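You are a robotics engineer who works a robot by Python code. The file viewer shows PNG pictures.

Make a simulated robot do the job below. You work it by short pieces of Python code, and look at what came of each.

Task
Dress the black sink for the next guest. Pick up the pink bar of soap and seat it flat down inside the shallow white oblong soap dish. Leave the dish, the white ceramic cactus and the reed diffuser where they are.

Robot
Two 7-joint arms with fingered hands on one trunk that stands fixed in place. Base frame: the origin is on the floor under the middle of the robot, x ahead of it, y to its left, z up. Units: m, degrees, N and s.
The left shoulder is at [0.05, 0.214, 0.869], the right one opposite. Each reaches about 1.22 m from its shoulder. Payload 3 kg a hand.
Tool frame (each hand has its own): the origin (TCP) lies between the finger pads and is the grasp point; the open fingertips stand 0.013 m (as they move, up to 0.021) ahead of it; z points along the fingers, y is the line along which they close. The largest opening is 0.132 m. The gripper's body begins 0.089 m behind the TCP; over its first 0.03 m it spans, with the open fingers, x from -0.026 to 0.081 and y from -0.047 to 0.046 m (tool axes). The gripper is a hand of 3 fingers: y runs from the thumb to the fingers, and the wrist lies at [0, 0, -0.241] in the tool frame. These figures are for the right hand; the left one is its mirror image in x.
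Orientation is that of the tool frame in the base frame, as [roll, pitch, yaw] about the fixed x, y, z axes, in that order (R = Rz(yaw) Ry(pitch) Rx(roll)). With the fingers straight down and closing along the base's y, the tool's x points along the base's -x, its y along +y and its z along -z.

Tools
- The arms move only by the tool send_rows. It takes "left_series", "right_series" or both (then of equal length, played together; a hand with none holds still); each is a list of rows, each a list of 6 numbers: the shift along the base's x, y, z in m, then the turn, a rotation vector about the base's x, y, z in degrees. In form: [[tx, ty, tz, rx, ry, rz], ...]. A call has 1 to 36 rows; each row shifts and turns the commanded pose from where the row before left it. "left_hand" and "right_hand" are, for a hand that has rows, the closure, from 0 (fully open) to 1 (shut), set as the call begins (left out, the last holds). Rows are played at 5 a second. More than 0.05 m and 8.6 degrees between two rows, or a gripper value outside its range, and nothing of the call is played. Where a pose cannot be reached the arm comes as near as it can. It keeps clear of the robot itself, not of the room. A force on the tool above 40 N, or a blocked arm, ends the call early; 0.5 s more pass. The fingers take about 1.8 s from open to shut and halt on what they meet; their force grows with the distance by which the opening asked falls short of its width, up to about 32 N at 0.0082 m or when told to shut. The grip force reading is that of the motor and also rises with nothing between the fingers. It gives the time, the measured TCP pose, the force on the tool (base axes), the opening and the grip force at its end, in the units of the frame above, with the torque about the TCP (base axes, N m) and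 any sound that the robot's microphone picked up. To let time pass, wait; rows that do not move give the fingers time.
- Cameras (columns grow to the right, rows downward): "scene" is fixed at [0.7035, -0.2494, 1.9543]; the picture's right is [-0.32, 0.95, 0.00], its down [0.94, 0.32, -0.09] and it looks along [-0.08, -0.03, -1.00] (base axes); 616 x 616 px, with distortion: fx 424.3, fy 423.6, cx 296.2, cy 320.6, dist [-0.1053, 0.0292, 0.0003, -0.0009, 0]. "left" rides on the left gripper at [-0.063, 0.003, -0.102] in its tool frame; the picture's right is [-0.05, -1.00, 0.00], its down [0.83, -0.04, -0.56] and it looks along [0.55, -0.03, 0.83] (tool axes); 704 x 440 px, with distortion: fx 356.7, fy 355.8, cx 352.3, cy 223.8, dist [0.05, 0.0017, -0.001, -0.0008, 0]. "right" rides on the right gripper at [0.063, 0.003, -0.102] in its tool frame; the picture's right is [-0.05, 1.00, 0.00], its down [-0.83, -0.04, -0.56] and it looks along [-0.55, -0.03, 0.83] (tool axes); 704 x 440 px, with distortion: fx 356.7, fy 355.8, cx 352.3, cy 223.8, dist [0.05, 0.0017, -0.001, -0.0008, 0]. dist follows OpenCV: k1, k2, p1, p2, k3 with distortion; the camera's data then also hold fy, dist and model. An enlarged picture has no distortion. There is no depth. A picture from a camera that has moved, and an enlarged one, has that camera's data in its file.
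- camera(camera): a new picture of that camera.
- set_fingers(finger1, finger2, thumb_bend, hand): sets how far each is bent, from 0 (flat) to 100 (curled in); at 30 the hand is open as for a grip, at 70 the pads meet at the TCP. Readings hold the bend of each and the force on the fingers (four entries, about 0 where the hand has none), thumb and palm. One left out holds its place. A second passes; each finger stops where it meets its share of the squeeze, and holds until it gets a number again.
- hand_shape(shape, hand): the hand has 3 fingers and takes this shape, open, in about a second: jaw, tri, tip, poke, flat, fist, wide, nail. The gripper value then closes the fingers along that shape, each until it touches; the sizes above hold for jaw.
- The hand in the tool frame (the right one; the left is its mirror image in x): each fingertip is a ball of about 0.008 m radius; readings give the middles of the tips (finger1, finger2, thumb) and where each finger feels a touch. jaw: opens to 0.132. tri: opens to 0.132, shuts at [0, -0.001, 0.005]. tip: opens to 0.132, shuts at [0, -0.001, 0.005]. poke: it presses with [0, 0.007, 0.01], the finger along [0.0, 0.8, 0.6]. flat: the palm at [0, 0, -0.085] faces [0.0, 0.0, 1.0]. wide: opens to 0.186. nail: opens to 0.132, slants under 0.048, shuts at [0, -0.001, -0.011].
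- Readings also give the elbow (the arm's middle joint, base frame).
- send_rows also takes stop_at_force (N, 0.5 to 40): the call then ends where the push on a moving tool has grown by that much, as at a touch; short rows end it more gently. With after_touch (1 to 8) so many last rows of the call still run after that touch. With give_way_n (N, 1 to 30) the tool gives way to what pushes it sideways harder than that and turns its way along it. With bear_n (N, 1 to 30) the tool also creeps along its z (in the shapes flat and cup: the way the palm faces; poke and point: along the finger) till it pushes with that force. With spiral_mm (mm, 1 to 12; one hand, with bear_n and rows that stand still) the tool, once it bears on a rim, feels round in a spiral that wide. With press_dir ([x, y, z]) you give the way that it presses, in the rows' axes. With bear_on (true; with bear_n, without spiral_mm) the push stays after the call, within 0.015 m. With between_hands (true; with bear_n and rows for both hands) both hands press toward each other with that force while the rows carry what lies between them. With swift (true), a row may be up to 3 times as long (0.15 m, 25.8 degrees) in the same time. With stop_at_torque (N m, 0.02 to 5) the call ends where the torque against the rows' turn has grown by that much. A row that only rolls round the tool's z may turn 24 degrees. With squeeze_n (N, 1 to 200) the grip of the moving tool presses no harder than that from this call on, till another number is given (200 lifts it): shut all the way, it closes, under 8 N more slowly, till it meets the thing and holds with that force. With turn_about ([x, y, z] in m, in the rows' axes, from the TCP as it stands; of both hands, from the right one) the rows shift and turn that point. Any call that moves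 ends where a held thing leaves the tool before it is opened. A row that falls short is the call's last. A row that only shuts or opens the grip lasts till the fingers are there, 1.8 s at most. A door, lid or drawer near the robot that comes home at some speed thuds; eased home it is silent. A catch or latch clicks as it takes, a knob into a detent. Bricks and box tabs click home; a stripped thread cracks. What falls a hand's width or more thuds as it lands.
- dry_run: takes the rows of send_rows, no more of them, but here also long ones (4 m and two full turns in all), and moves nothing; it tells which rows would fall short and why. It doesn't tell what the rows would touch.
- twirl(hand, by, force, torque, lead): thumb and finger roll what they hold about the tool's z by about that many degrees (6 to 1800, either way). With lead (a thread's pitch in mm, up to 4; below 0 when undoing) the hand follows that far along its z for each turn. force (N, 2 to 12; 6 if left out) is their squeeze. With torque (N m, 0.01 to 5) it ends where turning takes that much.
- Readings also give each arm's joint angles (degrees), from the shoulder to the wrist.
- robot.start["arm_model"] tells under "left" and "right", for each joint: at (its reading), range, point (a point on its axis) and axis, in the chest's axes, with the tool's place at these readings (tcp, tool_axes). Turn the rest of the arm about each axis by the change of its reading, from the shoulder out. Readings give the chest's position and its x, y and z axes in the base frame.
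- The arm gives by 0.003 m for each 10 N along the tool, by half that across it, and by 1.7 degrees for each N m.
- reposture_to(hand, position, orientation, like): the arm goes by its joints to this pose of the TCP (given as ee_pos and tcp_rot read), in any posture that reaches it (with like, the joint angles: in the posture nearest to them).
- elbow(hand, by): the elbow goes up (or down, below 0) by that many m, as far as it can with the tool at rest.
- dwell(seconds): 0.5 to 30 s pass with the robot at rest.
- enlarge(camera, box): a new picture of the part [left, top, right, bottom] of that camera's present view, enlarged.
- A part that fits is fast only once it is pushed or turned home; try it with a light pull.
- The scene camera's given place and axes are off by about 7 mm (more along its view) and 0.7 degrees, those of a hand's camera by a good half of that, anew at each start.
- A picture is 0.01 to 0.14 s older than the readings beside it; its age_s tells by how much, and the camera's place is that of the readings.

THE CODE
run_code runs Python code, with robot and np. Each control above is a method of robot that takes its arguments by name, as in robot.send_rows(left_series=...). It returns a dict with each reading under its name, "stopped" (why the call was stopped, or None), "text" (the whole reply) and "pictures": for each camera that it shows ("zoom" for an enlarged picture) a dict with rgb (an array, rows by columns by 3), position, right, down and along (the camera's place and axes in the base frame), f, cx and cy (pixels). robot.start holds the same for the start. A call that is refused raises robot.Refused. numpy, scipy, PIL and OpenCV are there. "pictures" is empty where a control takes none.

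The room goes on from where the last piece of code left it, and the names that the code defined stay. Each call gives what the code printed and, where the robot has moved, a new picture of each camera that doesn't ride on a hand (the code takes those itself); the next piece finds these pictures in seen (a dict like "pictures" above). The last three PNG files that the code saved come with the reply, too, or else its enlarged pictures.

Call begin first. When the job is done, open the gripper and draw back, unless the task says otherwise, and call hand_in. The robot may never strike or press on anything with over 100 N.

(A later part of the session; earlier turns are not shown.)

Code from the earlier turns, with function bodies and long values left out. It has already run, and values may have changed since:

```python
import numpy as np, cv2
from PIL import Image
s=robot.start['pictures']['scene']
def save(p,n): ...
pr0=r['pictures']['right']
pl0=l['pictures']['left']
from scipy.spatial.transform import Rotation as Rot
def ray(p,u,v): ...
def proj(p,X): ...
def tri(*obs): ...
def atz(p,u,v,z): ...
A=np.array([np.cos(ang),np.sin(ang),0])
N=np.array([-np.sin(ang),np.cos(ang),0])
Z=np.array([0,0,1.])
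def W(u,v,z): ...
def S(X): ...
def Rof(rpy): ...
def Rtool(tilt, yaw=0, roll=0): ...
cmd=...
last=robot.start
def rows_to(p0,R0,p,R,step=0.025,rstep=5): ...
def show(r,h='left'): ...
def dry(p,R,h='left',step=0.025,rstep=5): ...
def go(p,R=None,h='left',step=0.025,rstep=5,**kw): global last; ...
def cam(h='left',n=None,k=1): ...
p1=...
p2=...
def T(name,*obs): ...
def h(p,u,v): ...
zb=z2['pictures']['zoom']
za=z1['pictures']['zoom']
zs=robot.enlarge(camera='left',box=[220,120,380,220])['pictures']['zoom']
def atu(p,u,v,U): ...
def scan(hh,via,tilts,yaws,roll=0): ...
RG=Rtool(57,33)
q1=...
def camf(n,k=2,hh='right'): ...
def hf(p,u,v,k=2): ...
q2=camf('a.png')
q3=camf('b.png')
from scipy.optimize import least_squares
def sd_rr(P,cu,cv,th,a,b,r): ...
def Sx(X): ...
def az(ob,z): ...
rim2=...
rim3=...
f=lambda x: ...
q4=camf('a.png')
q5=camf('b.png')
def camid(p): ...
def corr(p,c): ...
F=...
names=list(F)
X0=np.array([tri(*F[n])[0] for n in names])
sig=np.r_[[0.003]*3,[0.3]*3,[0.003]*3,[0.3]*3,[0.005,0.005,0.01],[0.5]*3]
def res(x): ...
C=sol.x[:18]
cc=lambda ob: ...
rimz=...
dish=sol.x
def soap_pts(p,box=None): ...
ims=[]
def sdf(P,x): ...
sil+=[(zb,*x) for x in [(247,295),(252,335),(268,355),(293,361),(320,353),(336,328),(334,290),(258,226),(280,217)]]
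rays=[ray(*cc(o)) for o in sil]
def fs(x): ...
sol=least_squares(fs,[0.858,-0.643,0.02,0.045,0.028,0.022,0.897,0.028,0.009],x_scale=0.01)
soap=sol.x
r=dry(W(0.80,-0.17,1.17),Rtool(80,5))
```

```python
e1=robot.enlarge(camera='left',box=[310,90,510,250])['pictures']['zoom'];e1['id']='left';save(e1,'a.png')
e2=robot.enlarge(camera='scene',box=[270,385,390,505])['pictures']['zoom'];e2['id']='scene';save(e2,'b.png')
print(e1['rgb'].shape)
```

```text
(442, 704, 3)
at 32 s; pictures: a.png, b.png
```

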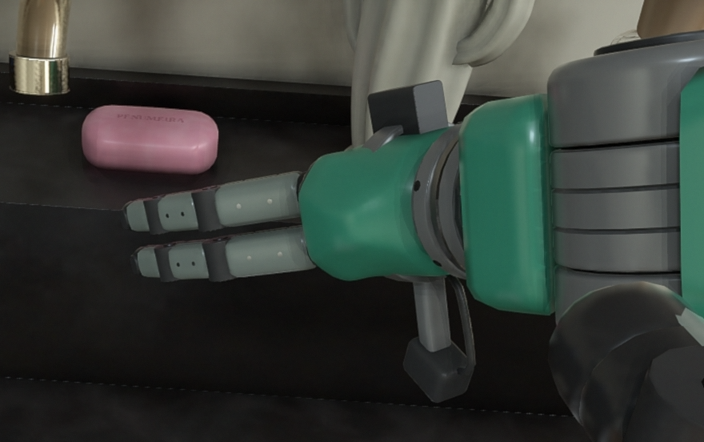

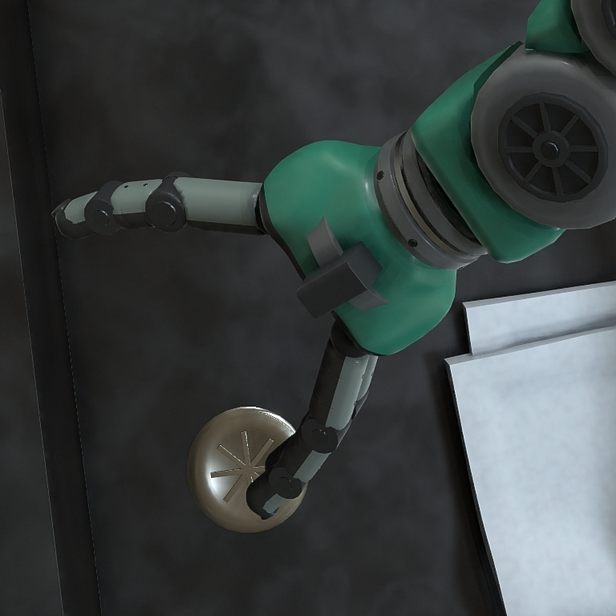

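```python
pr_=W(0.7791,-0.5096,0.9587);Rr=Rof([179.9,57.0,146.7])
for a,b in [((369,95),(316,318)),((414,86),(366,288)),((442,81),(345,257))]:
    X,e=tri(cc((e1,*a)),cc((e2,*b)));print((Rr.T@(X-pr_)).round(4),e)
def boxd(P,lo,hi):
    d=np.maximum(np.array(lo)-P,P-np.array(hi));return np.linalg.norm(np.maximum(d,0),axis=-1)+np.minimum(d.max(-1),0)
def segd(P,a,b):
    a=np.array(a);b=np.array(b);t=np.clip((P-a)@(b-a)/((b-a)@(b-a)),0,1);return np.linalg.norm(P-a-t[:,None]*(b-a),axis=1)
def line(a,b,r,n=8): return [(*(np.array(a)+(np.array(b)-np.array(a))*t),r) for t in np.linspace(0,1,n)]
OB={}
cC=(0.796,-0.606,1.059)
OB['C']=sum([line(cC,k,0.007) for k in [(0.783,-0.606,1.031),(0.824,-0.605,1.046),(0.809,-0.606,1.088),(0.768,-0.608,1.073)]],[])+line((0.796,-0.605,1.059),(0.8,-0.72,1.059),0.016)
OB['spout']=[(0.898,v,z,0.017) for v,z in [(-0.69,1.064),(-0.66,1.065),(-0.64,1.065),(-0.62,1.065),(-0.60,1.064),(-0.585,1.062),(-0.572,1.06),(-0.548,1.055),(-0.53,1.047),(-0.515,1.037),(-0.505,1.026),(-0.4985,1.017)]]
OB['cactus']=line((0.702,-0.634,0.90),(0.703,-0.634,1.085),0.036,15)+line((0.668,-0.615,0.99),(0.66,-0.61,1.04),0.014)+line((0.73,-0.665,0.98),(0.735,-0.67,1.08),0.015)
OB['diff']=line((0.563,-0.637,0.90),(0.563,-0.637,1.05),0.03,15)
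def clear(p,R,w=0.132):
    out={}
    y=w/2+0.008;yk=0.05+(y-0.052)*0.4+0.006
    for n,o in OB.items():
        o=np.array(o);P=(np.array([W(*q[:3]) for q in o])-p)@R;r=o[:,3]
        D={'palm':boxd(P,(-0.027,-0.047,-0.14),(0.027,0.047,-0.089)),'box':boxd(P,(-0.053,-0.013,-0.14),(0,0.013,-0.105)),'cam':boxd(P,(0,-0.015,-0.13),(0.081,0.02,-0.089)),'wr':segd(P,(0,0,-0.15),(0,0,-0.18))-0.035,'wr2':segd(P,(0,0,-0.21),(0,0,-0.25))-0.058}
        for k,(x,sg) in dict(f1=(0.012,1),f2=(-0.012,1),th=(0,-1)).items():
            D[k]=np.minimum(segd(P,(x,sg*y,0.005),(x,sg*yk,-0.048)),segd(P,(x,sg*yk,-0.048),(x,sg*0.03,-0.09)))-0.011
        k=min(D,key=lambda k:(D[k]-r).min());out[n]=(k,round(float((D[k]-r).min()),3))
    return out
for tl,yw in [(57,33),(60,29),(62,27),(65,25)]:
    R=Rtool(tl,yw);print(tl,yw)
    for q in [(0.82,-0.53,0.94),(0.845,-0.58,0.935),(0.855,-0.633,0.935),(0.855,-0.633,0.92)]: print('  ',q,clear(W(*q),R))
print(clear(W(0.456,-0.64,0.93),RG,0.10))
```

```text
[-0.0438  0.0057 -0.1048] [np.float64(0.0005), np.float64(0.0005)]
[-0.0438  0.0051 -0.1341] [np.float64(0.0006), np.float64(0.0006)]
[-0.0428 -0.0093 -0.1338] [np.float64(0.0014), np.float64(0.0014)]
57 33
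   (0.82, -0.53, 0.94) {'C': ('th', 0.082), 'spout': ('f2', 0.035), 'cactus': ('th', 0.037), 'diff': ('th', 0.166)}
   (0.845, -0.58, 0.935) {'C': ('palm', 0.05), 'spout': ('f2', 0.023), 'cactus': ('th', 0.034), 'diff': ('th', 0.172)}
   (0.855, -0.633, 0.935) {'C': ('palm', 0.013), 'spout': ('palm', 0.039), 'cactus': ('th', 0.03), 'diff': ('wr2', 0.16)}
   (0.855, -0.633, 0.92) {'C': ('box', 0.023), 'spout': ('palm', 0.044), 'cactus': ('th', 0.03), 'diff': ('wr2', 0.16)}
60 29
   (0.82, -0.53, 0.94) {'C': ('th', 0.085), 'spout': ('f2', 0.034), 'cactus': ('th', 0.038), 'diff': ('th', 0.165)}
   (0.845, -0.58, 0.935) {'C': ('palm', 0.059), 'spout': ('f2', 0.024), 'cactus': ('th', 0.034), 'diff': ('th', 0.173)}
   (0.855, -0.633, 0.935) {'C': ('palm', 0.02), 'spout': ('palm', 0.035), 'cactus': ('th', 0.029), 'diff': ('wr2', 0.173)}
   (0.855, -0.633, 0.92) {'C': ('box', 0.03), 'spout': ('palm', 0.039), 'cactus': ('th', 0.029), 'diff': ('wr2', 0.173)}
62 27
   (0.82, -0.53, 0.94) {'C': ('th', 0.086), 'spout': ('f2', 0.033), 'cactus': ('th', 0.039), 'diff': ('th', 0.164)}
   (0.845, -0.58, 0.935) {'C': ('palm', 0.064), 'spout': ('f2', 0.024), 'cactus': ('th', 0.033), 'diff': ('th', 0.174)}
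   (0.855, -0.633, 0.935) {'C': ('palm', 0.025), 'spout': ('palm', 0.033), 'cactus': ('th', 0.029), 'diff': ('th', 0.174)}
   (0.855, -0.633, 0.92) {'C': ('box', 0.035), 'spout': ('palm', 0.037), 'cactus': ('th', 0.029), 'diff': ('th', 0.174)}
65 25
   (0.82, -0.53, 0.94) {'C': ('th', 0.087), 'spout': ('f2', 0.034), 'cactus': ('th', 0.039), 'diff': ('th', 0.164)}
   (0.845, -0.58, 0.935) {'C': ('th', 0.068), 'spout': ('f2', 0.025), 'cactus': ('th', 0.033), 'diff': ('th', 0.175)}
   (0.855, -0.633, 0.935) {'C': ('palm', 0.03), 'spout': ('palm', 0.031), 'cactus': ('th', 0.03), 'diff': ('th', 0.174)}
   (0.855, -0.633, 0.92) {'C': ('box', 0.041), 'spout': ('palm', 0.035), 'cactus': ('th', 0.03), 'diff': ('th', 0.174)}
{'C': ('f2', 0.27), 'spout': ('f2', 0.38), 'cactus': ('f2', 0.141), 'diff': ('f2', 0.015)}
at 32 s; pictures: none, as the robot has not moved
```

```python
sp=np.array([0.859,-0.638,np.radians(1.2),0.0445,0.0276,0.023,0.897,0.028,0.010])
SM=np.array([A,N,Z])
def contacts(p,R):
    out=[]
    for x,sg,zt in [(0.012,1,0.0055),(0,-1,0.004),(-0.012,1,0.0055)]:
        for y in np.arange(0.074,0.0,-0.0003):
            t=np.linspace(0,1,15)[:,None];L=np.array([x,sg*y,zt])*(1-t)+np.array([x,sg*(y+0.002),zt-0.025])*t
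            P=(p+L@R.T)@SM.T;d=sdf(P,sp)
            if d.min()<0.008: break
        P0=P[d.argmin()];g=np.array([(sdf((P0+1e-4*e)[None],sp)-sdf((P0-1e-4*e)[None],sp))[0] for e in np.eye(3)]);g/=np.linalg.norm(g)
        out.append((y,P0-g*0.008-[sp[0],sp[1],sp[6]],g,P[0,2]-sp[6]-0.008))
    return out
for tl,yw,ro in [(60,30,0),(60,30,-4),(60,30,4)]:
  R=Rtool(tl,yw,ro)
  for back in [0.002,0.007,0.012]:
    zt=0.897+0.0105
    az_=np.array([-np.sin(np.radians(yw)),np.cos(np.radians(yw))])
    z=zt-(R@np.array([0.012,0.05,0.0055]))[2]
    p=W(sp[0]+az_[0]*back,sp[1]+az_[1]*back,z);c=contacts(p,R);print(tl,yw,ro,back,S(p))
    for nme,k in zip(['low','th','up'],c):
        o=c[1][1] if nme!='th' else (c[0][1]+c[2][1])/2
        d=k[1]-o;d/=np.linalg.norm(d)
        print('    ',nme,round(k[0],4),k[1].round(4),k[2].round(2),'ang',round(np.degrees(np.arccos(d@k[2]))),'floor',round(k[3],4))
```

```text
60 30 0 0.002 [ 0.858  -0.6363  0.9206]
     low 0.0503 [0.0366 0.022  0.0105] [0.67 0.74 0.  ] ang 20 floor 0.0025
     th 0.0506 [-0.0382 -0.0201  0.0205] [-0.72 -0.65  0.25] ang 20 floor 0.0136
     up 0.0458 [0.0392 0.0131 0.0253] [0.61 0.27 0.75] ang 45 floor 0.0233
60 30 0 0.007 [ 0.8555 -0.6319  0.9206]
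     low 0.0482 [0.0334 0.0244 0.0105] [0.53 0.85 0.  ] ang 29 floor 0.0025
     th 0.0515 [-0.04   -0.0182  0.02  ] [-0.8  -0.56  0.2 ] ang 13 floor 0.0136
     up 0.0458 [0.0372 0.0165 0.0253] [0.54 0.39 0.75] ang 46 floor 0.0233
60 30 0 0.012 [ 0.853  -0.6276  0.9206]
     low 0.0449 [0.0294 0.0264 0.0105] [0.35 0.94 0.  ] ang 40 floor 0.0025
     th 0.0515 [-0.0418 -0.0149  0.02  ] [-0.88 -0.43  0.2 ] ang 10 floor 0.0136
     up 0.0449 [0.0346 0.0196 0.0254] [0.45 0.5  0.74] ang 49 floor 0.0233
60 30 -4 0.002 [ 0.858  -0.6363  0.9236]
     low 0.0506 [0.0355 0.0229 0.0105] [0.62 0.78 0.  ] ang 21 floor 0.0025
     th 0.0476 [-0.0352 -0.0213  0.0232] [-0.55 -0.64  0.53] ang 35 floor 0.0195
     up 0.0449 [0.0385 0.0142 0.0255] [0.57 0.31 0.76] ang 48 floor 0.0235
60 30 -4 0.007 [ 0.8555 -0.6319  0.9236]
     low 0.0482 [0.0322 0.0251 0.0106] [0.47 0.88 0.  ] ang 31 floor 0.0026
     th 0.0488 [-0.0379 -0.0185  0.0233] [-0.65 -0.53  0.54] ang 31 floor 0.0196
     up 0.0446 [0.0363 0.0174 0.0255] [0.5  0.42 0.76] ang 49 floor 0.0236
60 30 -4 0.012 [ 0.853  -0.6276  0.9236]
     low 0.0446 [0.0281 0.027  0.0108] [0.29 0.96 0.  ] ang 42 floor 0.0028
     th 0.0491 [-0.0399 -0.0153  0.0233] [-0.74 -0.41  0.54] ang 29 floor 0.0196
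     up 0.0431 [0.0334 0.0203 0.0255] [0.4  0.51 0.76] ang 53 floor 0.0237
60 30 4 0.002 [ 0.858  -0.6363  0.9176]
     low 0.0503 [0.0377 0.0212 0.0105] [0.71 0.7  0.  ] ang 18 floor 0.0025
     th 0.0515 [-0.0399 -0.0182  0.0173] [-0.82 -0.58  0.  ] ang 12 floor 0.0075
     up 0.047 [0.0399 0.0121 0.0252] [0.64 0.24 0.73] ang 41 floor 0.0231
60 30 4 0.007 [ 0.8555 -0.6319  0.9176]
     low 0.0485 [0.0347 0.0237 0.0104] [0.58 0.81 0.  ] ang 26 floor 0.0024
     th 0.0521 [-0.0409 -0.0171  0.0154] [-0.85 -0.53  0.  ] ang 7 floor 0.0074
     up 0.0473 [0.0382 0.0156 0.0252] [0.58 0.36 0.73] ang 41 floor 0.0231
60 30 4 0.012 [ 0.853  -0.6276  0.9176]
     low 0.0455 [0.0309 0.0259 0.0102] [0.41 0.91 0.  ] ang 37 floor 0.0022
     th 0.0518 [-0.0425 -0.0138  0.0155] [-0.92 -0.38  0.  ] ang 3 floor 0.0075
     up 0.0467 [0.0358 0.0187 0.0252] [0.5  0.47 0.72] ang 44 floor 0.023
at 32 s; pictures: none, as the robot has not moved
```

```python
RG=Rtool(60,30,4)
rows=rows_to(*cmd['right'],W(0.82,-0.535,0.94),RG)+rows_to(W(0.82,-0.535,0.94),RG,W(0.848,-0.585,0.93),RG)+rows_to(W(0.848,-0.585,0.93),RG,W(0.858,-0.6363,0.926),RG,0.01)+[[0,0,-0.004,0,0,0]]*3
t=robot.dry_run(right_series=rows)['text'];print(t)
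if 'every row' in t:
    go(W(0.82,-0.535,0.94),RG,'right',step=0.012)
    go(W(0.848,-0.585,0.93),RG,'right',step=0.008,stop_at_force=5)
    q6=camf('a.png')
    e1=robot.enlarge(camera='left',box=[250,20,510,220])['pictures']['zoom'];e1['id']='left';save(e1,'b.png')
```

```text
every row is in reach
right fingertips at the last pose, as now bent (base frame): [[1.087, -0.172, 0.905], [1.096, -0.181, 0.925], [1.0, -0.293, 0.906]]
t 33.6 stopped None | S [ 0.8198 -0.536   0.9386] pos [0.9669, -0.1562, 0.9386] rot [173.4, 59.6, 136.2] F [-0.8, -0.1, 0.0] M [-0.05, 0.0, -0.01] w 0.1318 gf 0.0 ff [0.0, 0.0, 0.0, 0.0, 0.0, 0.0] q [19.5, 25.4, -25.5, 3.3, -48.6, 22.3, -4.5] elbow [ 0.4473 -0.3126  1.1202]
t 36.4 stopped None | S [ 0.8475 -0.584   0.93  ] pos [1.0118, -0.1888, 0.93] rot [173.3, 59.8, 136.3] F [0.8, -0.3, 0.3] M [0.01, -0.02, 0.0] w 0.1318 gf 0.0 ff [0.0, 0.0, 0.0, 0.1, 0.0, 0.0] q [11.7, 28.4, -18.0, 0.6, -53.0, 21.8, -13.4] elbow [ 0.4716 -0.3363  1.088 ]
at 36 s; pictures: scene, a.png, b.png
```

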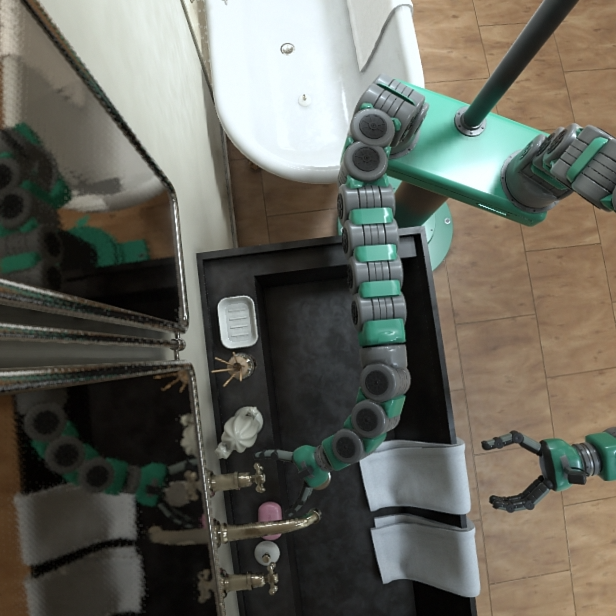

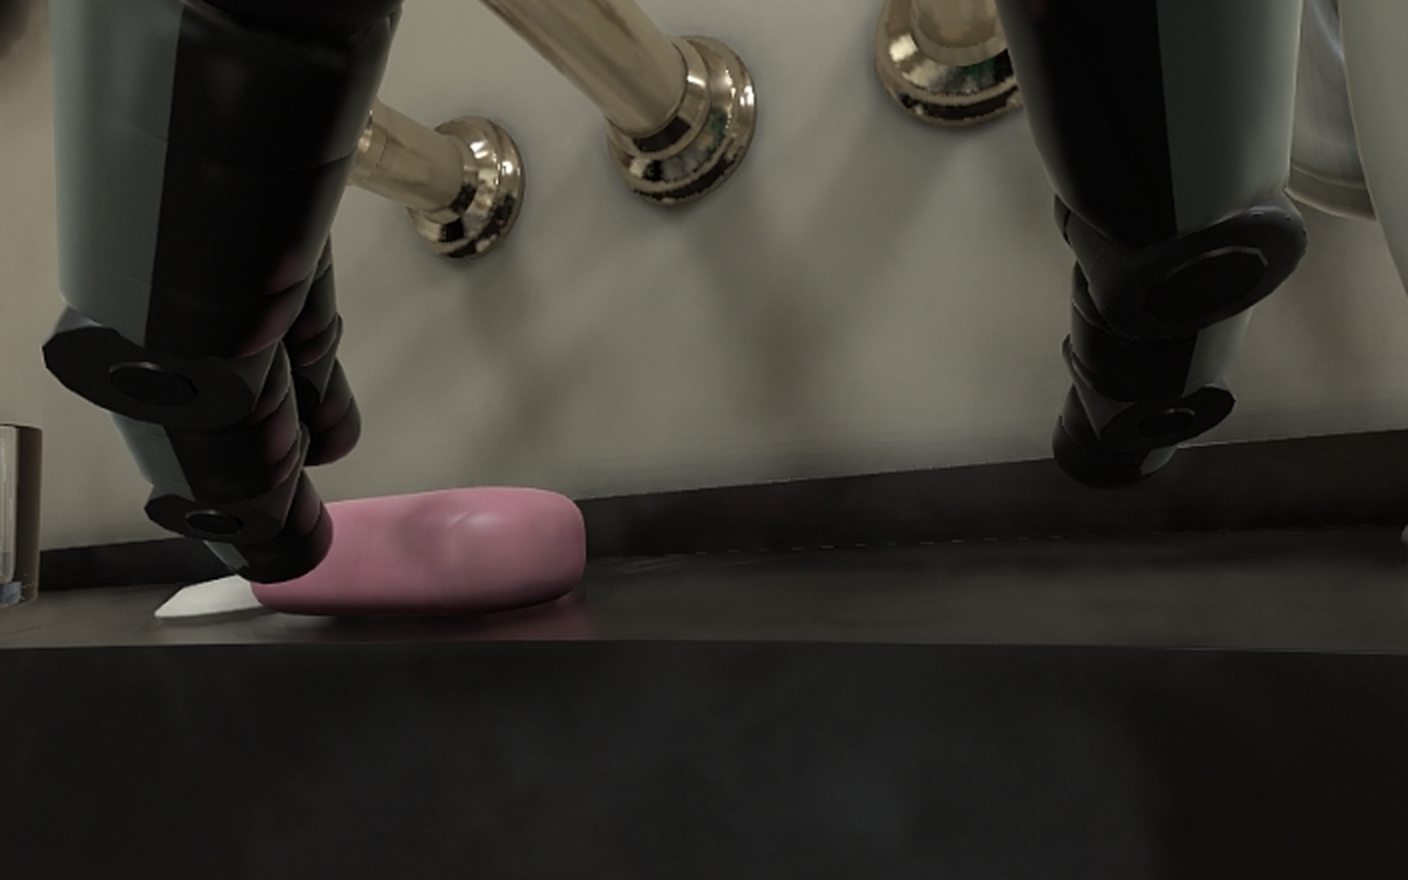

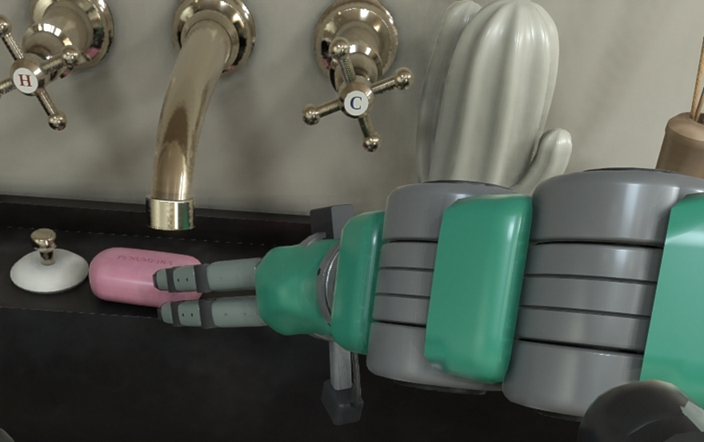

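```python
e2=robot.enlarge(camera='scene',box=[220,450,340,570])['pictures']['zoom'];e2['id']='scene'
r=robot.dwell(seconds=1.5);print(r['text'])
e3=robot.enlarge(camera='scene',box=[220,450,340,570])['pictures']['zoom'];e3['id']='scene';save(e3,'a.png')
print(np.abs(e2['rgb'].astype(int)-e3['rgb']).mean())
e4=robot.enlarge(camera='left',box=[220,85,360,175])['pictures']['zoom'];e4['id']='left';save(e4,'b.png')
q7=camf('c.png')
print(last['text'])
```

```text
time: 37.9
left_ee_pos: [0.7992, 0.1717, 1.1697]
left_tcp_rot: [-179.7, 80.1, 119.3]
left_ft_force: [-0.1, 0.3, -0.4]
left_mean force: [0.12, 0.2, 0.17]
left_moment: [0.04, -0.01, 0.0]
left_gripper_width: 0.0884
left_grasp_force: 0.1
left_shape: jaw
left_bend: [43.0, 43.0, 44.0]
left_finger forces: [0.0, 0.0, 0.0, 0.0, 0.0, 0.1]
left_fingertips: [[-0.0122, 0.0521, 0.0052], [0.0112, 0.0524, 0.0065], [0.0001, -0.0538, 0.0037]]
left_joint angles: [-14.0, 12.9, 27.3, 12.7, 41.7, 25.7, -9.4]
left_elbow: [0.4178, 0.3908, 1.275]
right_ee_pos: [1.0119, -0.1893, 0.93]
right_tcp_rot: [173.3, 59.8, 136.3]
right_ft_force: [0.4, -1.2, 0.2]
right_mean force: [0.03, -0.25, 0.01]
right_moment: [0.0, 0.01, -0.01]
right_gripper_width: 0.1318
right_grasp_force: 0.0
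right_shape: jaw
right_bend: [30.0, 30.0, 30.0]
right_finger forces: [0.0, 0.0, 0.1, 0.0, 0.1, 0.1]
right_fingertips: [[0.0125, 0.0752, 0.0049], [-0.0126, 0.0737, 0.0054], [0.0005, -0.0742, 0.0038]]
right_joint angles: [11.7, 28.4, -18.0, 0.6, -53.0, 21.8, -13.4]
right_elbow: [0.5676, -0.1154, 1.088]
chest position: [0.0, 0.0008, 0.9544]
chest axes: [[1.0, 0.0, 0.0], [0.0, 1.0, 0.0], [0.0, 0.0, 1.0]]
1.5523363270928205
time: 36.4
left_ee_pos: [0.7991, 0.1717, 1.1698]
left_tcp_rot: [-179.8, 80.1, 119.3]
left_ft_force: [-0.2, 0.9, -0.4]
left_moment: [-0.01, 0.0, -0.03]
left_gripper_width: 0.0884
left_grasp_force: 0.0
left_shape: jaw
left_bend: [43.0, 43.0, 44.0]
left_finger forces: [0.1, 0.0, 0.1, 0.0, 0.0, 0.0]
left_fingertips: [[-0.0122, 0.0521, 0.0052], [0.0112, 0.0524, 0.0065], [0.0001, -0.0538, 0.0037]]
left_joint angles: [-14.0, 12.9, 27.3, 12.7, 41.7, 25.7, -9.4]
left_elbow: [0.4178, 0.3908, 1.275]
right_ee_pos: [1.0118, -0.1888, 0.93]
right_tcp_rot: [173.3, 59.8, 136.3]
right_ft_force: [0.8, -0.3, 0.3]
right_moment: [0.01, -0.02, 0.0]
right_gripper_width: 0.1318
right_grasp_force: 0.0
right_shape: jaw
right_bend: [30.0, 30.0, 30.0]
right_finger forces: [0.0, 0.0, 0.0, 0.1, 0.0, 0.0]
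right_fingertips: [[0.0125, 0.0752, 0.0049], [-0.0126, 0.0737, 0.0054], [0.0005, -0.0742, 0.0038]]
right_joint angles: [11.7, 28.4, -18.0, 0.6, -53.0, 21.8, -13.4]
right_elbow: [0.5676, -0.1154, 1.088]
right joints allow a turn about the tool's z of: [210.0, -160.0]
chest position: [0.0, 0.0008, 0.9544]
chest axes: [[1.0, 0.0, 0.0], [0.0, 1.0, 0.0], [0.0, 0.0, 1.0]]
at 38 s; pictures: scene, a.png, b.png, c.png
```

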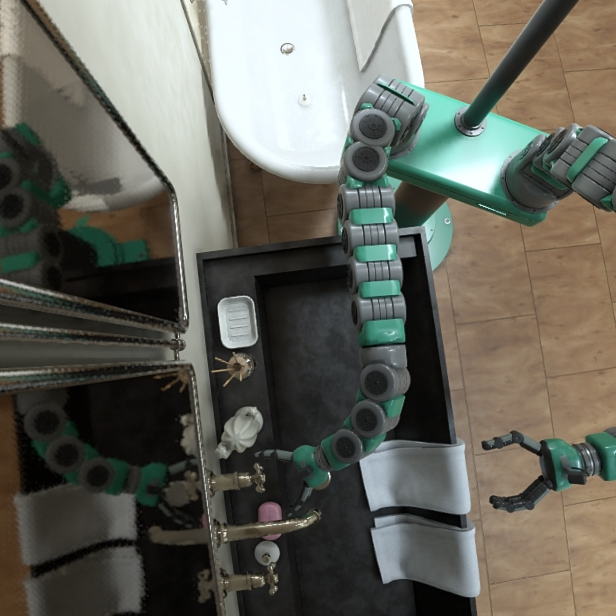

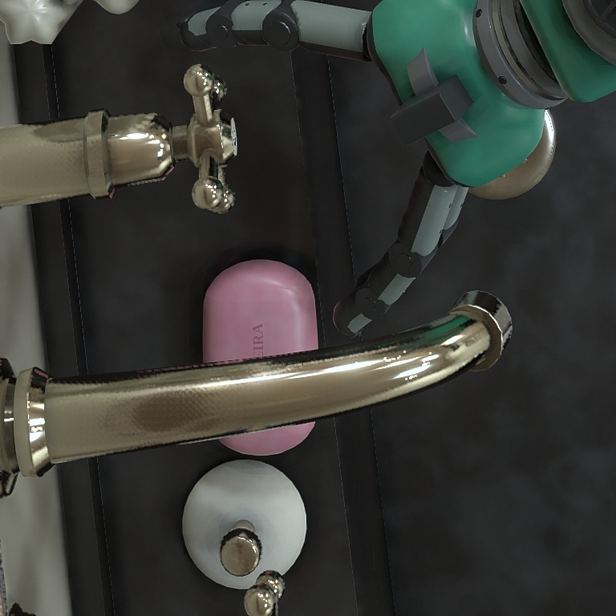

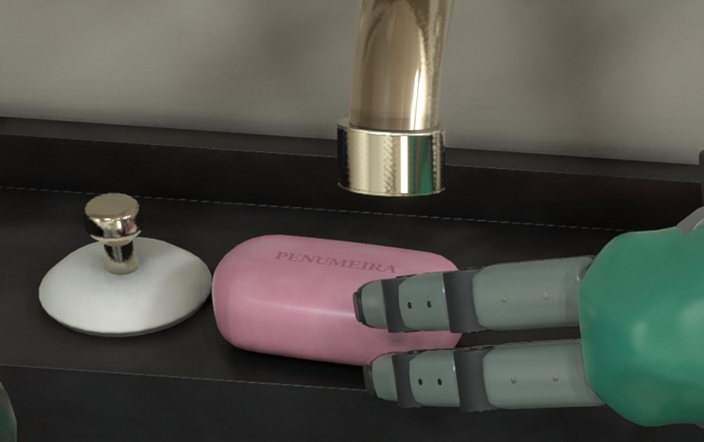

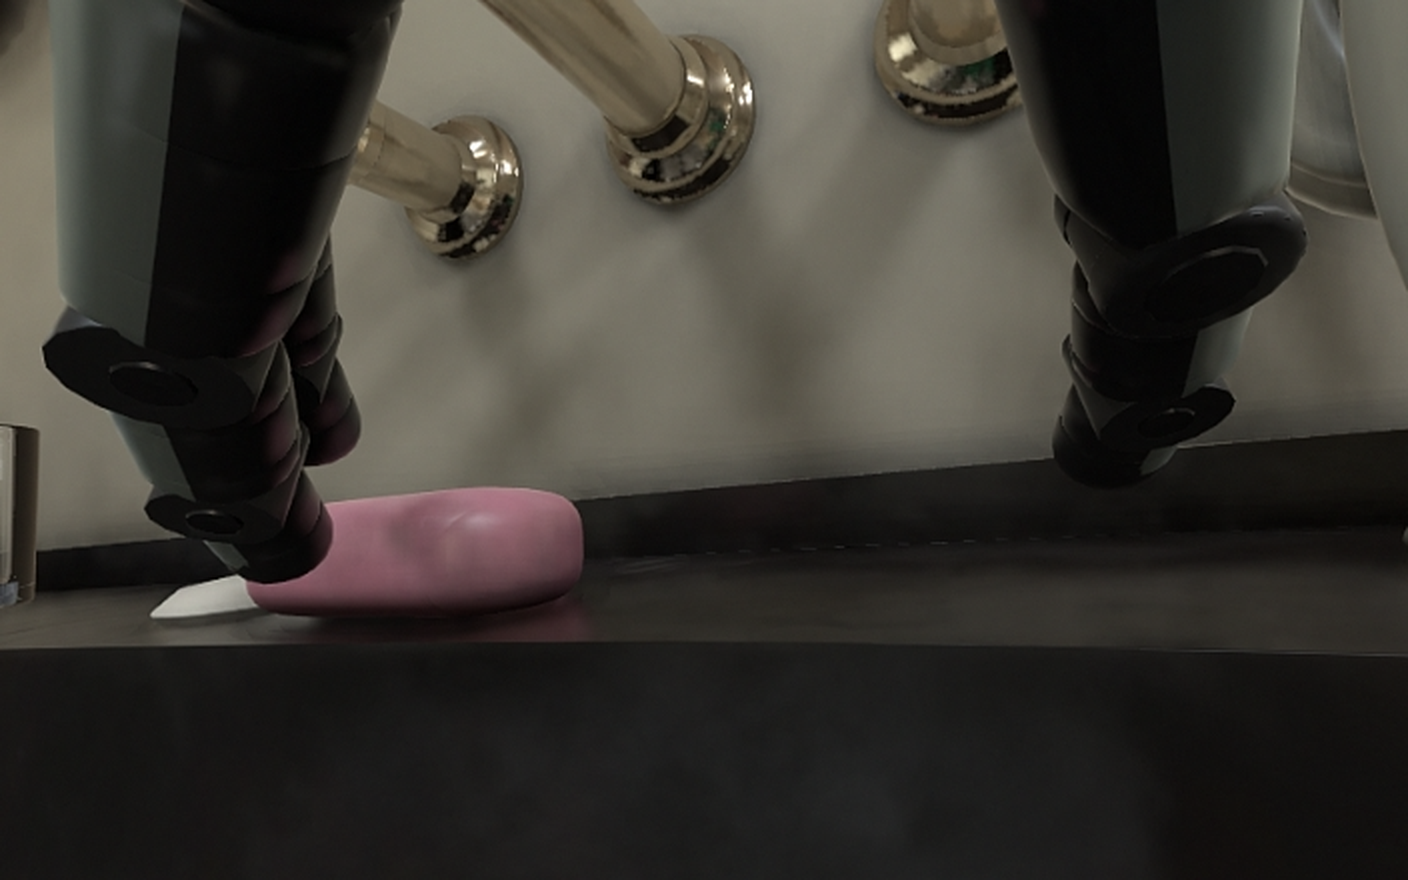

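```python
def fit_soap(sil,x0,free=(0,1,2)):
    rays=[ray(*cc(o)) for o in sil];x0=np.array(x0,float)
    def fs(y):
        x=x0.copy();x[list(free)]=y;o=[]
        for a,w in rays:
            t0=(W(x0[0],x0[1],x0[6]+0.014)-a)@w;ts=t0+np.linspace(-0.07,0.07,281);P=a+ts[:,None]*w
            o.append(sdf(P@SM.T,x).min())
        return np.array(o)
    sol=least_squares(fs,x0[list(free)],x_scale=0.01);x=x0.copy();x[list(free)]=sol.x
    print(x.round(4),'yaw',np.degrees(x[2]).round(1),'res',np.abs(sol.fun).max().round(4));return x
sil=[(e3,*x) for x in [(203,330),(205,295),(225,268),(255,260),(290,267),(313,290),(318,335),(218,438),(240,453),(275,453),(300,443),(314,425)]]
sil+=[(e4,*x) for x in [(212,290),(222,260),(255,237),(290,235),(400,247),(455,262),(218,328),(245,351),(300,358),(350,364)]]
sil+=[hf(q7,*x) for x in [(340,501),(450,489),(530,490),(572,500),(584,540),(578,580),(520,608),(420,617),(290,615),(252,598)]]
x0=sp.copy();x0[:2]=[0.95,-0.605]
sp2=fit_soap(sil,x0); fit_soap(sil,x0,(0,1,2,3,4,6,7))
print('plug',[az(cc((e3,*q)),0.902).round(4) for q in [(244,460),(183,525),(306,520),(245,588)]])
print('edge',[az(cc((e3,*q)),0.897).round(4) for q in [(292,60),(316,290),(355,610)]])
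def reach(p,R,hh='right'):
    rows=rows_to(*cmd[hh],p,R,0.03,8)
    t=robot.dry_run(**{hh+'_series':rows})['text'].split('\n')[0]
    if 'every row' in t: return 'ok'
    import re
    return re.search(r'short by ([0-9.]+)',t).group(1)+('*' if ('row %d (' %len(rows)) not in t or ',' in t.split('(')[0] else '')
for tl in [55,60,65,70,75,80]:
    print(tl,[(yw,reach(W(0.94,-0.605,0.918),Rtool(tl,yw))) for yw in [35,40,45,50,55,60,65,70]])
```

```text
[ 0.9426 -0.6069 -0.0692  0.0445  0.0276  0.023   0.897   0.028   0.01  ] yaw -4.0 res 0.003
[ 0.9422 -0.606  -0.0284  0.0438  0.0273  0.023   0.8996  0.0261  0.01  ] yaw -1.6 res 0.0018
plug [array([ 0.9961, -0.6193,  0.902 ]), array([ 1.0243, -0.6516,  0.902 ]), array([ 1.0271, -0.5911,  0.902 ]), array([ 1.0566, -0.6235,  0.902 ])]
edge [array([ 0.8068, -0.5806,  0.897 ]), array([ 0.9197, -0.5776,  0.897 ]), array([ 1.074 , -0.5708,  0.897 ])]
55 [(35, '0.016*'), (40, '0.009*'), (45, '0.024*'), (50, '0.013*'), (55, '0.026'), (60, '0.021'), (65, '0.015'), (70, '0.013')]
60 [(35, '0.011*'), (40, '0.025*'), (45, '0.013*'), (50, '0.023'), (55, '0.01'), (60, '0.004'), (65, 'ok'), (70, 'ok')]
65 [(35, '0.006*'), (40, '0.017*'), (45, '0.024'), (50, '0.005'), (55, 'ok'), (60, 'ok'), (65, 'ok'), (70, 'ok')]
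70 [(35, '0.024*'), (40, '0.006*'), (45, '0.008'), (50, 'ok'), (55, 'ok'), (60, 'ok'), (65, 'ok'), (70, 'ok')]
75 [(35, '0.017*'), (40, '0.021'), (45, 'ok'), (50, 'ok'), (55, 'ok'), (60, 'ok'), (65, 'ok'), (70, 'ok')]
80 [(35, '0.011*'), (40, '0.014'), (45, 'ok'), (50, 'ok'), (55, 'ok'), (60, 'ok'), (65, 'ok'), (70, 'ok')]
at 38 s; pictures: scene
```

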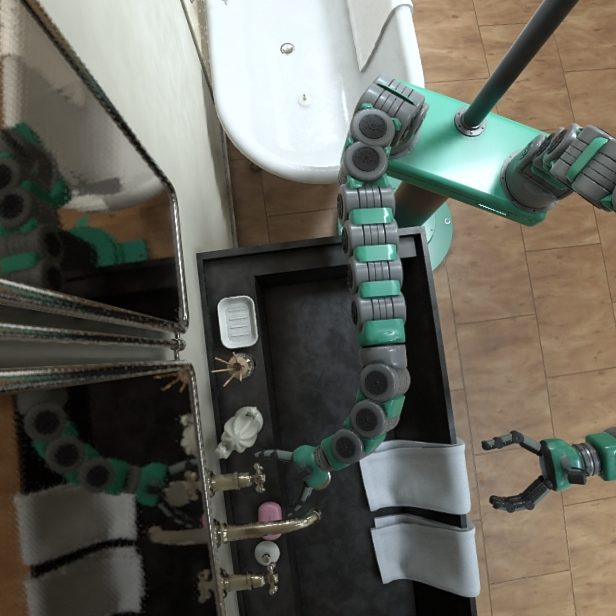

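```python
sp=np.array([0.943,-0.6063,np.radians(-2.5),0.0445,0.0276,0.023,0.898,0.0275,0.010])
OB['plug']=[(1.026,-0.621,0.895,0.03),(1.025,-0.62,0.93,0.01)]
def ledge_d(Ps):
    ve=-0.5995+(Ps[:,0]-0.346)*0.0395
    a=Ps[:,1]-ve;b=Ps[:,2]-0.898
    d1=np.hypot(np.maximum(a,0),np.maximum(b,0))+np.minimum(np.maximum(a,b),0)
    a=Ps[:,0]-0.347
    d2=np.hypot(np.maximum(a,0),np.maximum(b,0))+np.minimum(np.maximum(a,b),0)
    return np.minimum(d1,d2)
import itertools
campts=np.array(list(itertools.product([0.05,0.065,0.081],[-0.012,0.003,0.018],[-0.089,-0.11,-0.13]))+list(itertools.product([0.027,0.04],[-0.008,0.012],[-0.105,-0.135])))
def camclear(p,R): return round(float(ledge_d((p+campts@R.T)@SM.T).min()),4)
def report(p,R):
    c=contacts(p,R)
    for nme,k,(x,sg) in zip(['low','th','up'],c,[(0.012,1),(0,-1),(-0.012,1)]):
        o=c[1][1] if nme!='th' else (c[0][1]+c[2][1])/2
        d=k[1]-o;d/=np.linalg.norm(d)
        tipc=(p+R@np.array([x,sg*k[0],0.005]))@SM.T
        print('    ',nme,round(k[0],4),k[1].round(4),k[2].round(2),'ang',round(np.degrees(np.arccos(d@k[2]))),'ledge',round(ledge_d(tipc[None])[0]-0.008,4))
for tl,yw,ro in [(65,58,2),(65,62,4),(63,65,6),(68,62,3)]:
    R=Rtool(tl,yw,ro)
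    for du in [-0.008,0.0]:
        p=W(sp[0]+du,sp[1]+0.001,0.917)
        print(tl,yw,ro,S(p),reach(p,R),'cam',camclear(p,R),clear(p,R,0.11));report(p,R)
    p=W(0.835,-0.607,0.922);print('  set down: cam',camclear(p,R),clear(p,R,0.09))
```

```text
65 58 2 [ 0.935  -0.6053  0.917 ] ok cam 0.0227 {'C': ('wr2', 0.04), 'spout': ('palm', 0.018), 'cactus': ('wr2', 0.054), 'diff': ('wr2', 0.147), 'plug': ('f2', 0.045)}
     low 0.0395 [0.0132 0.0267 0.0084] [ 0.04  0.99 -0.17] ang 38 ledge 0.0003
     th 0.041 [-0.0311 -0.0244  0.0188] [-0.41 -0.9   0.13] ang 21 ledge 0.0076
     up 0.0419 [0.0227 0.0243 0.0238] [0.04 0.77 0.63] ang 54 ledge 0.0211
65 58 2 [ 0.943  -0.6053  0.917 ] ok cam 0.0224 {'C': ('wr2', 0.04), 'spout': ('palm', 0.013), 'cactus': ('wr2', 0.058), 'diff': ('wr2', 0.154), 'plug': ('f2', 0.041)}
     low 0.0392 [0.0211 0.0264 0.0084] [ 0.04  0.99 -0.17] ang 42 ledge -0.0
     th 0.044 [-0.0296 -0.0247  0.0199] [-0.34 -0.91  0.25] ang 29 ledge 0.0075
     up 0.0404 [0.0282 0.0233 0.0238] [0.25 0.74 0.63] ang 46 ledge 0.021
  set down: cam 0.0263 {'C': ('box', 0.028), 'spout': ('f2', 0.071), 'cactus': ('palm', 0.009), 'diff': ('wr2', 0.082), 'plug': ('f2', 0.126)}
65 62 4 [ 0.935  -0.6053  0.917 ] ok cam 0.0185 {'C': ('wr2', 0.03), 'spout': ('palm', 0.024), 'cactus': ('wr2', 0.04), 'diff': ('wr2', 0.133), 'plug': ('f2', 0.049)}
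     low 0.0383 [0.0109 0.027  0.009 ] [ 0.04  0.99 -0.1 ] ang 35 ledge 0.0015
     th 0.0404 [-0.0295 -0.025   0.018 ] [-0.34 -0.94  0.06] ang 22 ledge 0.0063
     up 0.0392 [0.0196 0.0238 0.0244] [0.03 0.71 0.7 ] ang 54 ledge 0.0222
65 62 4 [ 0.943  -0.6053  0.917 ] ok cam 0.0182 {'C': ('wr2', 0.029), 'spout': ('palm', 0.019), 'cactus': ('wr2', 0.044), 'diff': ('wr2', 0.139), 'plug': ('f2', 0.045)}
     low 0.0377 [0.0186 0.0265 0.009 ] [ 0.04  0.99 -0.1 ] ang 40 ledge 0.0011
     th 0.0431 [-0.029  -0.025   0.0196] [-0.32 -0.92  0.21] ang 28 ledge 0.0062
     up 0.0383 [0.0261 0.0232 0.0244] [0.16 0.7  0.7 ] ang 51 ledge 0.0222
  set down: cam 0.0215 {'C': ('box', 0.026), 'spout': ('f2', 0.073), 'cactus': ('palm', 0.001), 'diff': ('wr2', 0.066), 'plug': ('f2', 0.13)}
63 65 6 [ 0.935  -0.6053  0.917 ] ok cam 0.0164 {'C': ('wr2', 0.019), 'spout': ('palm', 0.026), 'cactus': ('wr2', 0.03), 'diff': ('wr2', 0.124), 'plug': ('f2', 0.051)}
     low 0.0371 [0.0089 0.0271 0.0096] [ 0.04  1.   -0.04] ang 34 ledge 0.0026
     th 0.0401 [-0.0296 -0.0251  0.0179] [-0.35 -0.94  0.04] ang 20 ledge 0.005
     up 0.038 [0.0182 0.0236 0.0248] [0.03 0.68 0.73] ang 55 ledge 0.0229
63 65 6 [ 0.943  -0.6053  0.917 ] ok cam 0.0161 {'C': ('wr2', 0.017), 'spout': ('palm', 0.021), 'cactus': ('wr2', 0.034), 'diff': ('wr2', 0.13), 'plug': ('f2', 0.047)}
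     low 0.0368 [0.0168 0.0268 0.0096] [ 0.04  1.   -0.04] ang 38 ledge 0.0023
     th 0.0425 [-0.0279 -0.0255  0.0191] [-0.27 -0.95  0.16] ang 29 ledge 0.0048
     up 0.0374 [0.0252 0.0231 0.0248] [0.12 0.67 0.73] ang 53 ledge 0.0228
  set down: cam 0.0195 {'C': ('box', 0.021), 'spout': ('f2', 0.073), 'cactus': ('palm', -0.005), 'diff': ('wr2', 0.055), 'plug': ('f2', 0.131)}
68 62 3 [ 0.935  -0.6053  0.917 ] ok cam 0.015 {'C': ('wr2', 0.036), 'spout': ('palm', 0.028), 'cactus': ('wr2', 0.041), 'diff': ('wr2', 0.131), 'plug': ('f2', 0.05)}
     low 0.0386 [0.0113 0.027  0.0087] [ 0.04  0.99 -0.13] ang 35 ledge 0.001
     th 0.0404 [-0.0293 -0.0252  0.0182] [-0.33 -0.94  0.08] ang 22 ledge 0.0072
     up 0.0386 [0.0187 0.0239 0.0244] [0.03 0.72 0.7 ] ang 54 ledge 0.0221
68 62 3 [ 0.943  -0.6053  0.917 ] ok cam 0.0147 {'C': ('wr2', 0.034), 'spout': ('palm', 0.024), 'cactus': ('wr2', 0.044), 'diff': ('wr2', 0.137), 'plug': ('f2', 0.046)}
     low 0.038 [0.019  0.0265 0.0087] [ 0.04  0.99 -0.13] ang 40 ledge 0.0006
     th 0.0431 [-0.0289 -0.0251  0.0196] [-0.31 -0.92  0.22] ang 28 ledge 0.007
     up 0.038 [0.0255 0.0234 0.0244] [0.14 0.71 0.69] ang 52 ledge 0.0221
  set down: cam 0.0193 {'C': ('box', 0.032), 'spout': ('f2', 0.075), 'cactus': ('palm', 0.002), 'diff': ('wr2', 0.066), 'plug': ('f2', 0.13)}
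at 38 s; pictures: scene
```

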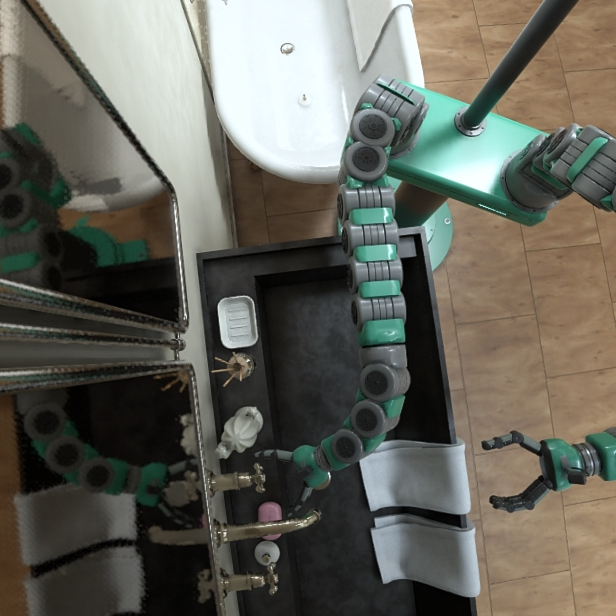

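```python
for tl,yw,ro in [(70,50,0),(70,50,4),(73,47,3),(76,45,3),(68,53,3)]:
    R=Rtool(tl,yw,ro)
    for du,dv,z in [(-0.002,0.002,0.916),(0.003,-0.003,0.916)]:
        p=W(sp[0]+du,sp[1]+dv,z)
        print(tl,yw,ro,S(p),reach(p,R),'cam',camclear(p,R),clear(p,R,0.125));report(p,R)
    p=W(0.84,-0.609,0.92);print('  set down: cam',camclear(p,R),clear(p,R,0.11))
```

```text
70 50 0 [ 0.941  -0.6043  0.916 ] ok cam 0.0306 {'C': ('palm', 0.063), 'spout': ('palm', 0.017), 'cactus': ('wr2', 0.085), 'diff': ('wr2', 0.182), 'plug': ('f2', 0.038)}
     low 0.0419 [0.0247 0.0258 0.0072] [ 0.13  0.95 -0.29] ang 42 ledge -0.0025
     th 0.0464 [-0.0332 -0.0233  0.019 ] [-0.5  -0.85  0.16] ang 22 ledge 0.0083
     up 0.0434 [0.0303 0.0232 0.023 ] [0.34 0.76 0.55] ang 41 ledge 0.0196
70 50 0 [ 0.946  -0.6093  0.916 ] ok cam 0.0255 {'C': ('palm', 0.061), 'spout': ('palm', 0.015), 'cactus': ('wr2', 0.084), 'diff': ('wr2', 0.183), 'plug': ('f2', 0.032)}
     low 0.0458 [0.0303 0.0243 0.0072] [ 0.37  0.88 -0.29] ang 30 ledge -0.003
     th 0.0446 [-0.0328 -0.0232  0.0204] [-0.47 -0.83  0.29] ang 28 ledge 0.0083
     up 0.0449 [0.0348 0.0202 0.0229] [0.52 0.65 0.56] ang 36 ledge 0.0196
  set down: cam 0.0304 {'C': ('box', 0.041), 'spout': ('f2', 0.066), 'cactus': ('th', 0.018), 'diff': ('wr2', 0.112), 'plug': ('f2', 0.112)}
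70 50 4 [ 0.941  -0.6043  0.916 ] ok cam 0.0334 {'C': ('palm', 0.063), 'spout': ('palm', 0.014), 'cactus': ('wr2', 0.085), 'diff': ('wr2', 0.182), 'plug': ('f2', 0.038)}
     low 0.0425 [0.0259 0.026  0.0087] [ 0.18  0.97 -0.13] ang 41 ledge 0.0003
     th 0.047 [-0.0351 -0.0223  0.0176] [-0.58 -0.81  0.01] ang 18 ledge 0.0052
     up 0.0422 [0.03   0.0219 0.0245] [0.3  0.64 0.71] ang 48 ledge 0.0223
70 50 4 [ 0.946  -0.6093  0.916 ] ok cam 0.0282 {'C': ('box', 0.062), 'spout': ('palm', 0.012), 'cactus': ('wr2', 0.084), 'diff': ('wr2', 0.183), 'plug': ('f2', 0.032)}
     low 0.0461 [0.0314 0.0243 0.0088] [ 0.42  0.9  -0.12] ang 29 ledge 0.0001
     th 0.0455 [-0.0337 -0.023   0.0187] [-0.52 -0.84  0.12] ang 25 ledge 0.0053
     up 0.0437 [0.0347 0.0188 0.0246] [0.46 0.54 0.71] ang 44 ledge 0.0224
  set down: cam 0.033 {'C': ('box', 0.04), 'spout': ('f2', 0.063), 'cactus': ('th', 0.017), 'diff': ('wr2', 0.112), 'plug': ('f2', 0.112)}
73 47 3 [ 0.941  -0.6043  0.916 ] ok cam 0.0361 {'C': ('box', 0.073), 'spout': ('palm', 0.02), 'cactus': ('wr2', 0.096), 'diff': ('wr2', 0.194), 'plug': ('f1', 0.035)}
     low 0.0443 [0.0281 0.0256 0.0084] [ 0.28  0.95 -0.16] ang 36 ledge -0.0005
     th 0.0473 [-0.0353 -0.0219  0.0175] [-0.6 -0.8  0. ] ang 18 ledge 0.0062
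     up 0.0428 [0.031  0.0213 0.0244] [0.33 0.63 0.7 ] ang 47 ledge 0.0221
73 47 3 [ 0.946  -0.6093  0.916 ] 0.005 cam 0.0309 {'C': ('box', 0.072), 'spout': ('palm', 0.018), 'cactus': ('wr2', 0.094), 'diff': ('wr2', 0.194), 'plug': ('f1', 0.029)}
     low 0.047 [0.0332 0.0233 0.0085] [ 0.5   0.85 -0.15] ang 26 ledge -0.0006
     th 0.0464 [-0.0351 -0.022   0.0187] [-0.59 -0.8   0.12] ang 23 ledge 0.0062
     up 0.044 [0.0355 0.0181 0.0244] [0.49 0.51 0.7 ] ang 43 ledge 0.0222
  set down: cam 0.0354 {'C': ('box', 0.048), 'spout': ('f2', 0.064), 'cactus': ('th', 0.017), 'diff': ('wr2', 0.122), 'plug': ('f2', 0.11)}
76 45 3 [ 0.941  -0.6043  0.916 ] ok cam 0.0378 {'C': ('box', 0.079), 'spout': ('box', 0.022), 'cactus': ('wr2', 0.104), 'diff': ('wr2', 0.202), 'plug': ('f1', 0.033)}
     low 0.0452 [0.0297 0.0248 0.0085] [ 0.35  0.92 -0.15] ang 34 ledge -0.0005
     th 0.0479 [-0.0363 -0.0212  0.0171] [-0.64 -0.77  0.  ] ang 17 ledge 0.0064
     up 0.0431 [0.0315 0.021  0.0247] [0.34 0.6  0.72] ang 48 ledge 0.0226
76 45 3 [ 0.946  -0.6093  0.916 ] 0.008 cam 0.0326 {'C': ('box', 0.078), 'spout': ('box', 0.021), 'cactus': ('wr2', 0.102), 'diff': ('wr2', 0.203), 'plug': ('f1', 0.026)}
     low 0.0476 [0.0347 0.0224 0.0086] [ 0.56  0.81 -0.14] ang 23 ledge -0.0004
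     th 0.0473 [-0.0363 -0.0213  0.0183] [-0.64 -0.77  0.08] ang 21 ledge 0.0064
     up 0.044 [0.0359 0.0176 0.0247] [0.49 0.48 0.72] ang 44 ledge 0.0227
  set down: cam 0.0371 {'C': ('box', 0.056), 'spout': ('f2', 0.065), 'cactus': ('th', 0.017), 'diff': ('wr2', 0.129), 'plug': ('f2', 0.109)}
68 53 3 [ 0.941  -0.6043  0.916 ] ok cam 0.029 {'C': ('palm', 0.056), 'spout': ('palm', 0.013), 'cactus': ('wr2', 0.075), 'diff': ('wr2', 0.171), 'plug': ('f2', 0.041)}
     low 0.0407 [0.0234 0.0263 0.0082] [ 0.07  0.98 -0.18] ang 44 ledge -0.0004
     th 0.0461 [-0.0333 -0.0234  0.0183] [-0.51 -0.86  0.08] ang 21 ledge 0.0059
     up 0.0419 [0.029  0.0229 0.0239] [0.27 0.71 0.65] ang 47 ledge 0.0213
68 53 3 [ 0.946  -0.6093  0.916 ] ok cam 0.0239 {'C': ('wr2', 0.055), 'spout': ('palm', 0.012), 'cactus': ('wr2', 0.073), 'diff': ('wr2', 0.171), 'plug': ('f2', 0.035)}
     low 0.0452 [0.0292 0.0252 0.0084] [ 0.32  0.93 -0.17] ang 32 ledge -0.0007
     th 0.044 [-0.0318 -0.0239  0.0194] [-0.44 -0.88  0.2 ] ang 28 ledge 0.006
     up 0.0437 [0.0337 0.0202 0.0239] [0.44 0.61 0.66] ang 42 ledge 0.0214
  set down: cam 0.0292 {'C': ('box', 0.035), 'spout': ('f2', 0.065), 'cactus': ('th', 0.017), 'diff': ('wr2', 0.101), 'plug': ('f2', 0.114)}
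at 38 s; pictures: scene
```

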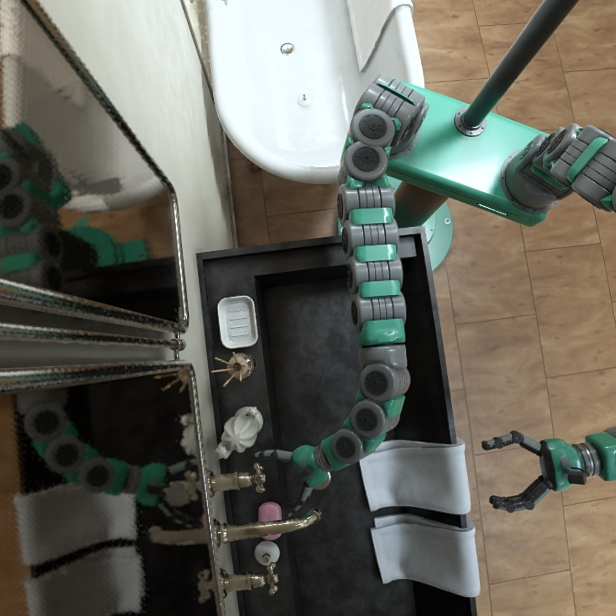

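```python
R1=Rtool(73,51,2);G1=W(0.945,-0.608,0.918);P1=W(0.8906,-0.564,0.926)
from scipy.spatial.transform import Slerp
def pathclear(wps,w=0.132):
    best={}
    for (pa,Ra),(pb,Rb) in zip(wps[:-1],wps[1:]):
        sl=Slerp([0,1],Rot.from_matrix([Ra,Rb]))
        for t in np.linspace(0,1,12):
            p=pa+(pb-pa)*t;R=sl(t).as_matrix();c=clear(p,R,w);c['ledge']=('cam',camclear(p,R))
            for k,v in c.items():
                if k not in best or v[1]<best[k][1]: best[k]=v
    return best
print(pathclear([cmd['right'],(P1,R1),(G1+[0,0,0.004],R1)]));report(G1,R1)
rows=rows_to(*cmd['right'],P1,R1)+rows_to(P1,R1,G1,R1,0.01)+[list(W(0.003,-0.003,0))+[0,0,0]]
t=robot.dry_run(right_series=rows)['text'];print(t)
if 'every row' in t:
    go(P1,R1,'right',step=0.008,rstep=3,stop_at_force=4)
    q8=camf('a.png')
    e3=robot.enlarge(camera='scene',box=[220,440,350,570])['pictures']['zoom'];e3['id']='scene';save(e3,'b.png')
    e4=robot.enlarge(camera='left',box=[220,20,480,220])['pictures']['zoom'];e4['id']='left';save(e4,'c.png')
```

```text
{'C': ('palm', 0.058), 'spout': ('palm', 0.016), 'cactus': ('th', 0.035), 'diff': ('th', 0.174), 'plug': ('f1', 0.038), 'ledge': ('cam', 0.0261)}
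     low 0.0455 [0.0298 0.0251 0.0091] [ 0.35  0.93 -0.09] ang 31 ledge 0.0007
     th 0.0449 [-0.0326 -0.0233  0.02  ] [-0.47 -0.84  0.25] ang 28 ledge 0.009
     up 0.0413 [0.0321 0.02   0.0251] [0.34 0.54 0.77] ang 51 ledge 0.0234
every row is in reach
right fingertips at the last pose, as now bent (base frame): [[1.135, -0.102, 0.907], [1.142, -0.104, 0.93], [1.098, -0.246, 0.914]]
t 40.3 stopped None | S [ 0.8904 -0.5632  0.9262] pos [1.0425, -0.1524, 0.9262] rot [173.6, 73.0, 158.3] F [-0.3, 0.4, 0.3] M [0.01, -0.03, -0.01] w 0.1318 gf 0.0 ff [0.0, 0.0, 0.0, 0.0, 0.0, 0.0] q [28.4, 28.1, -27.4, 3.8, -73.0, 13.1, 0.1] elbow [ 0.4337 -0.3729  1.0654]
at 40 s; pictures: scene, a.png, b.png, c.png
```

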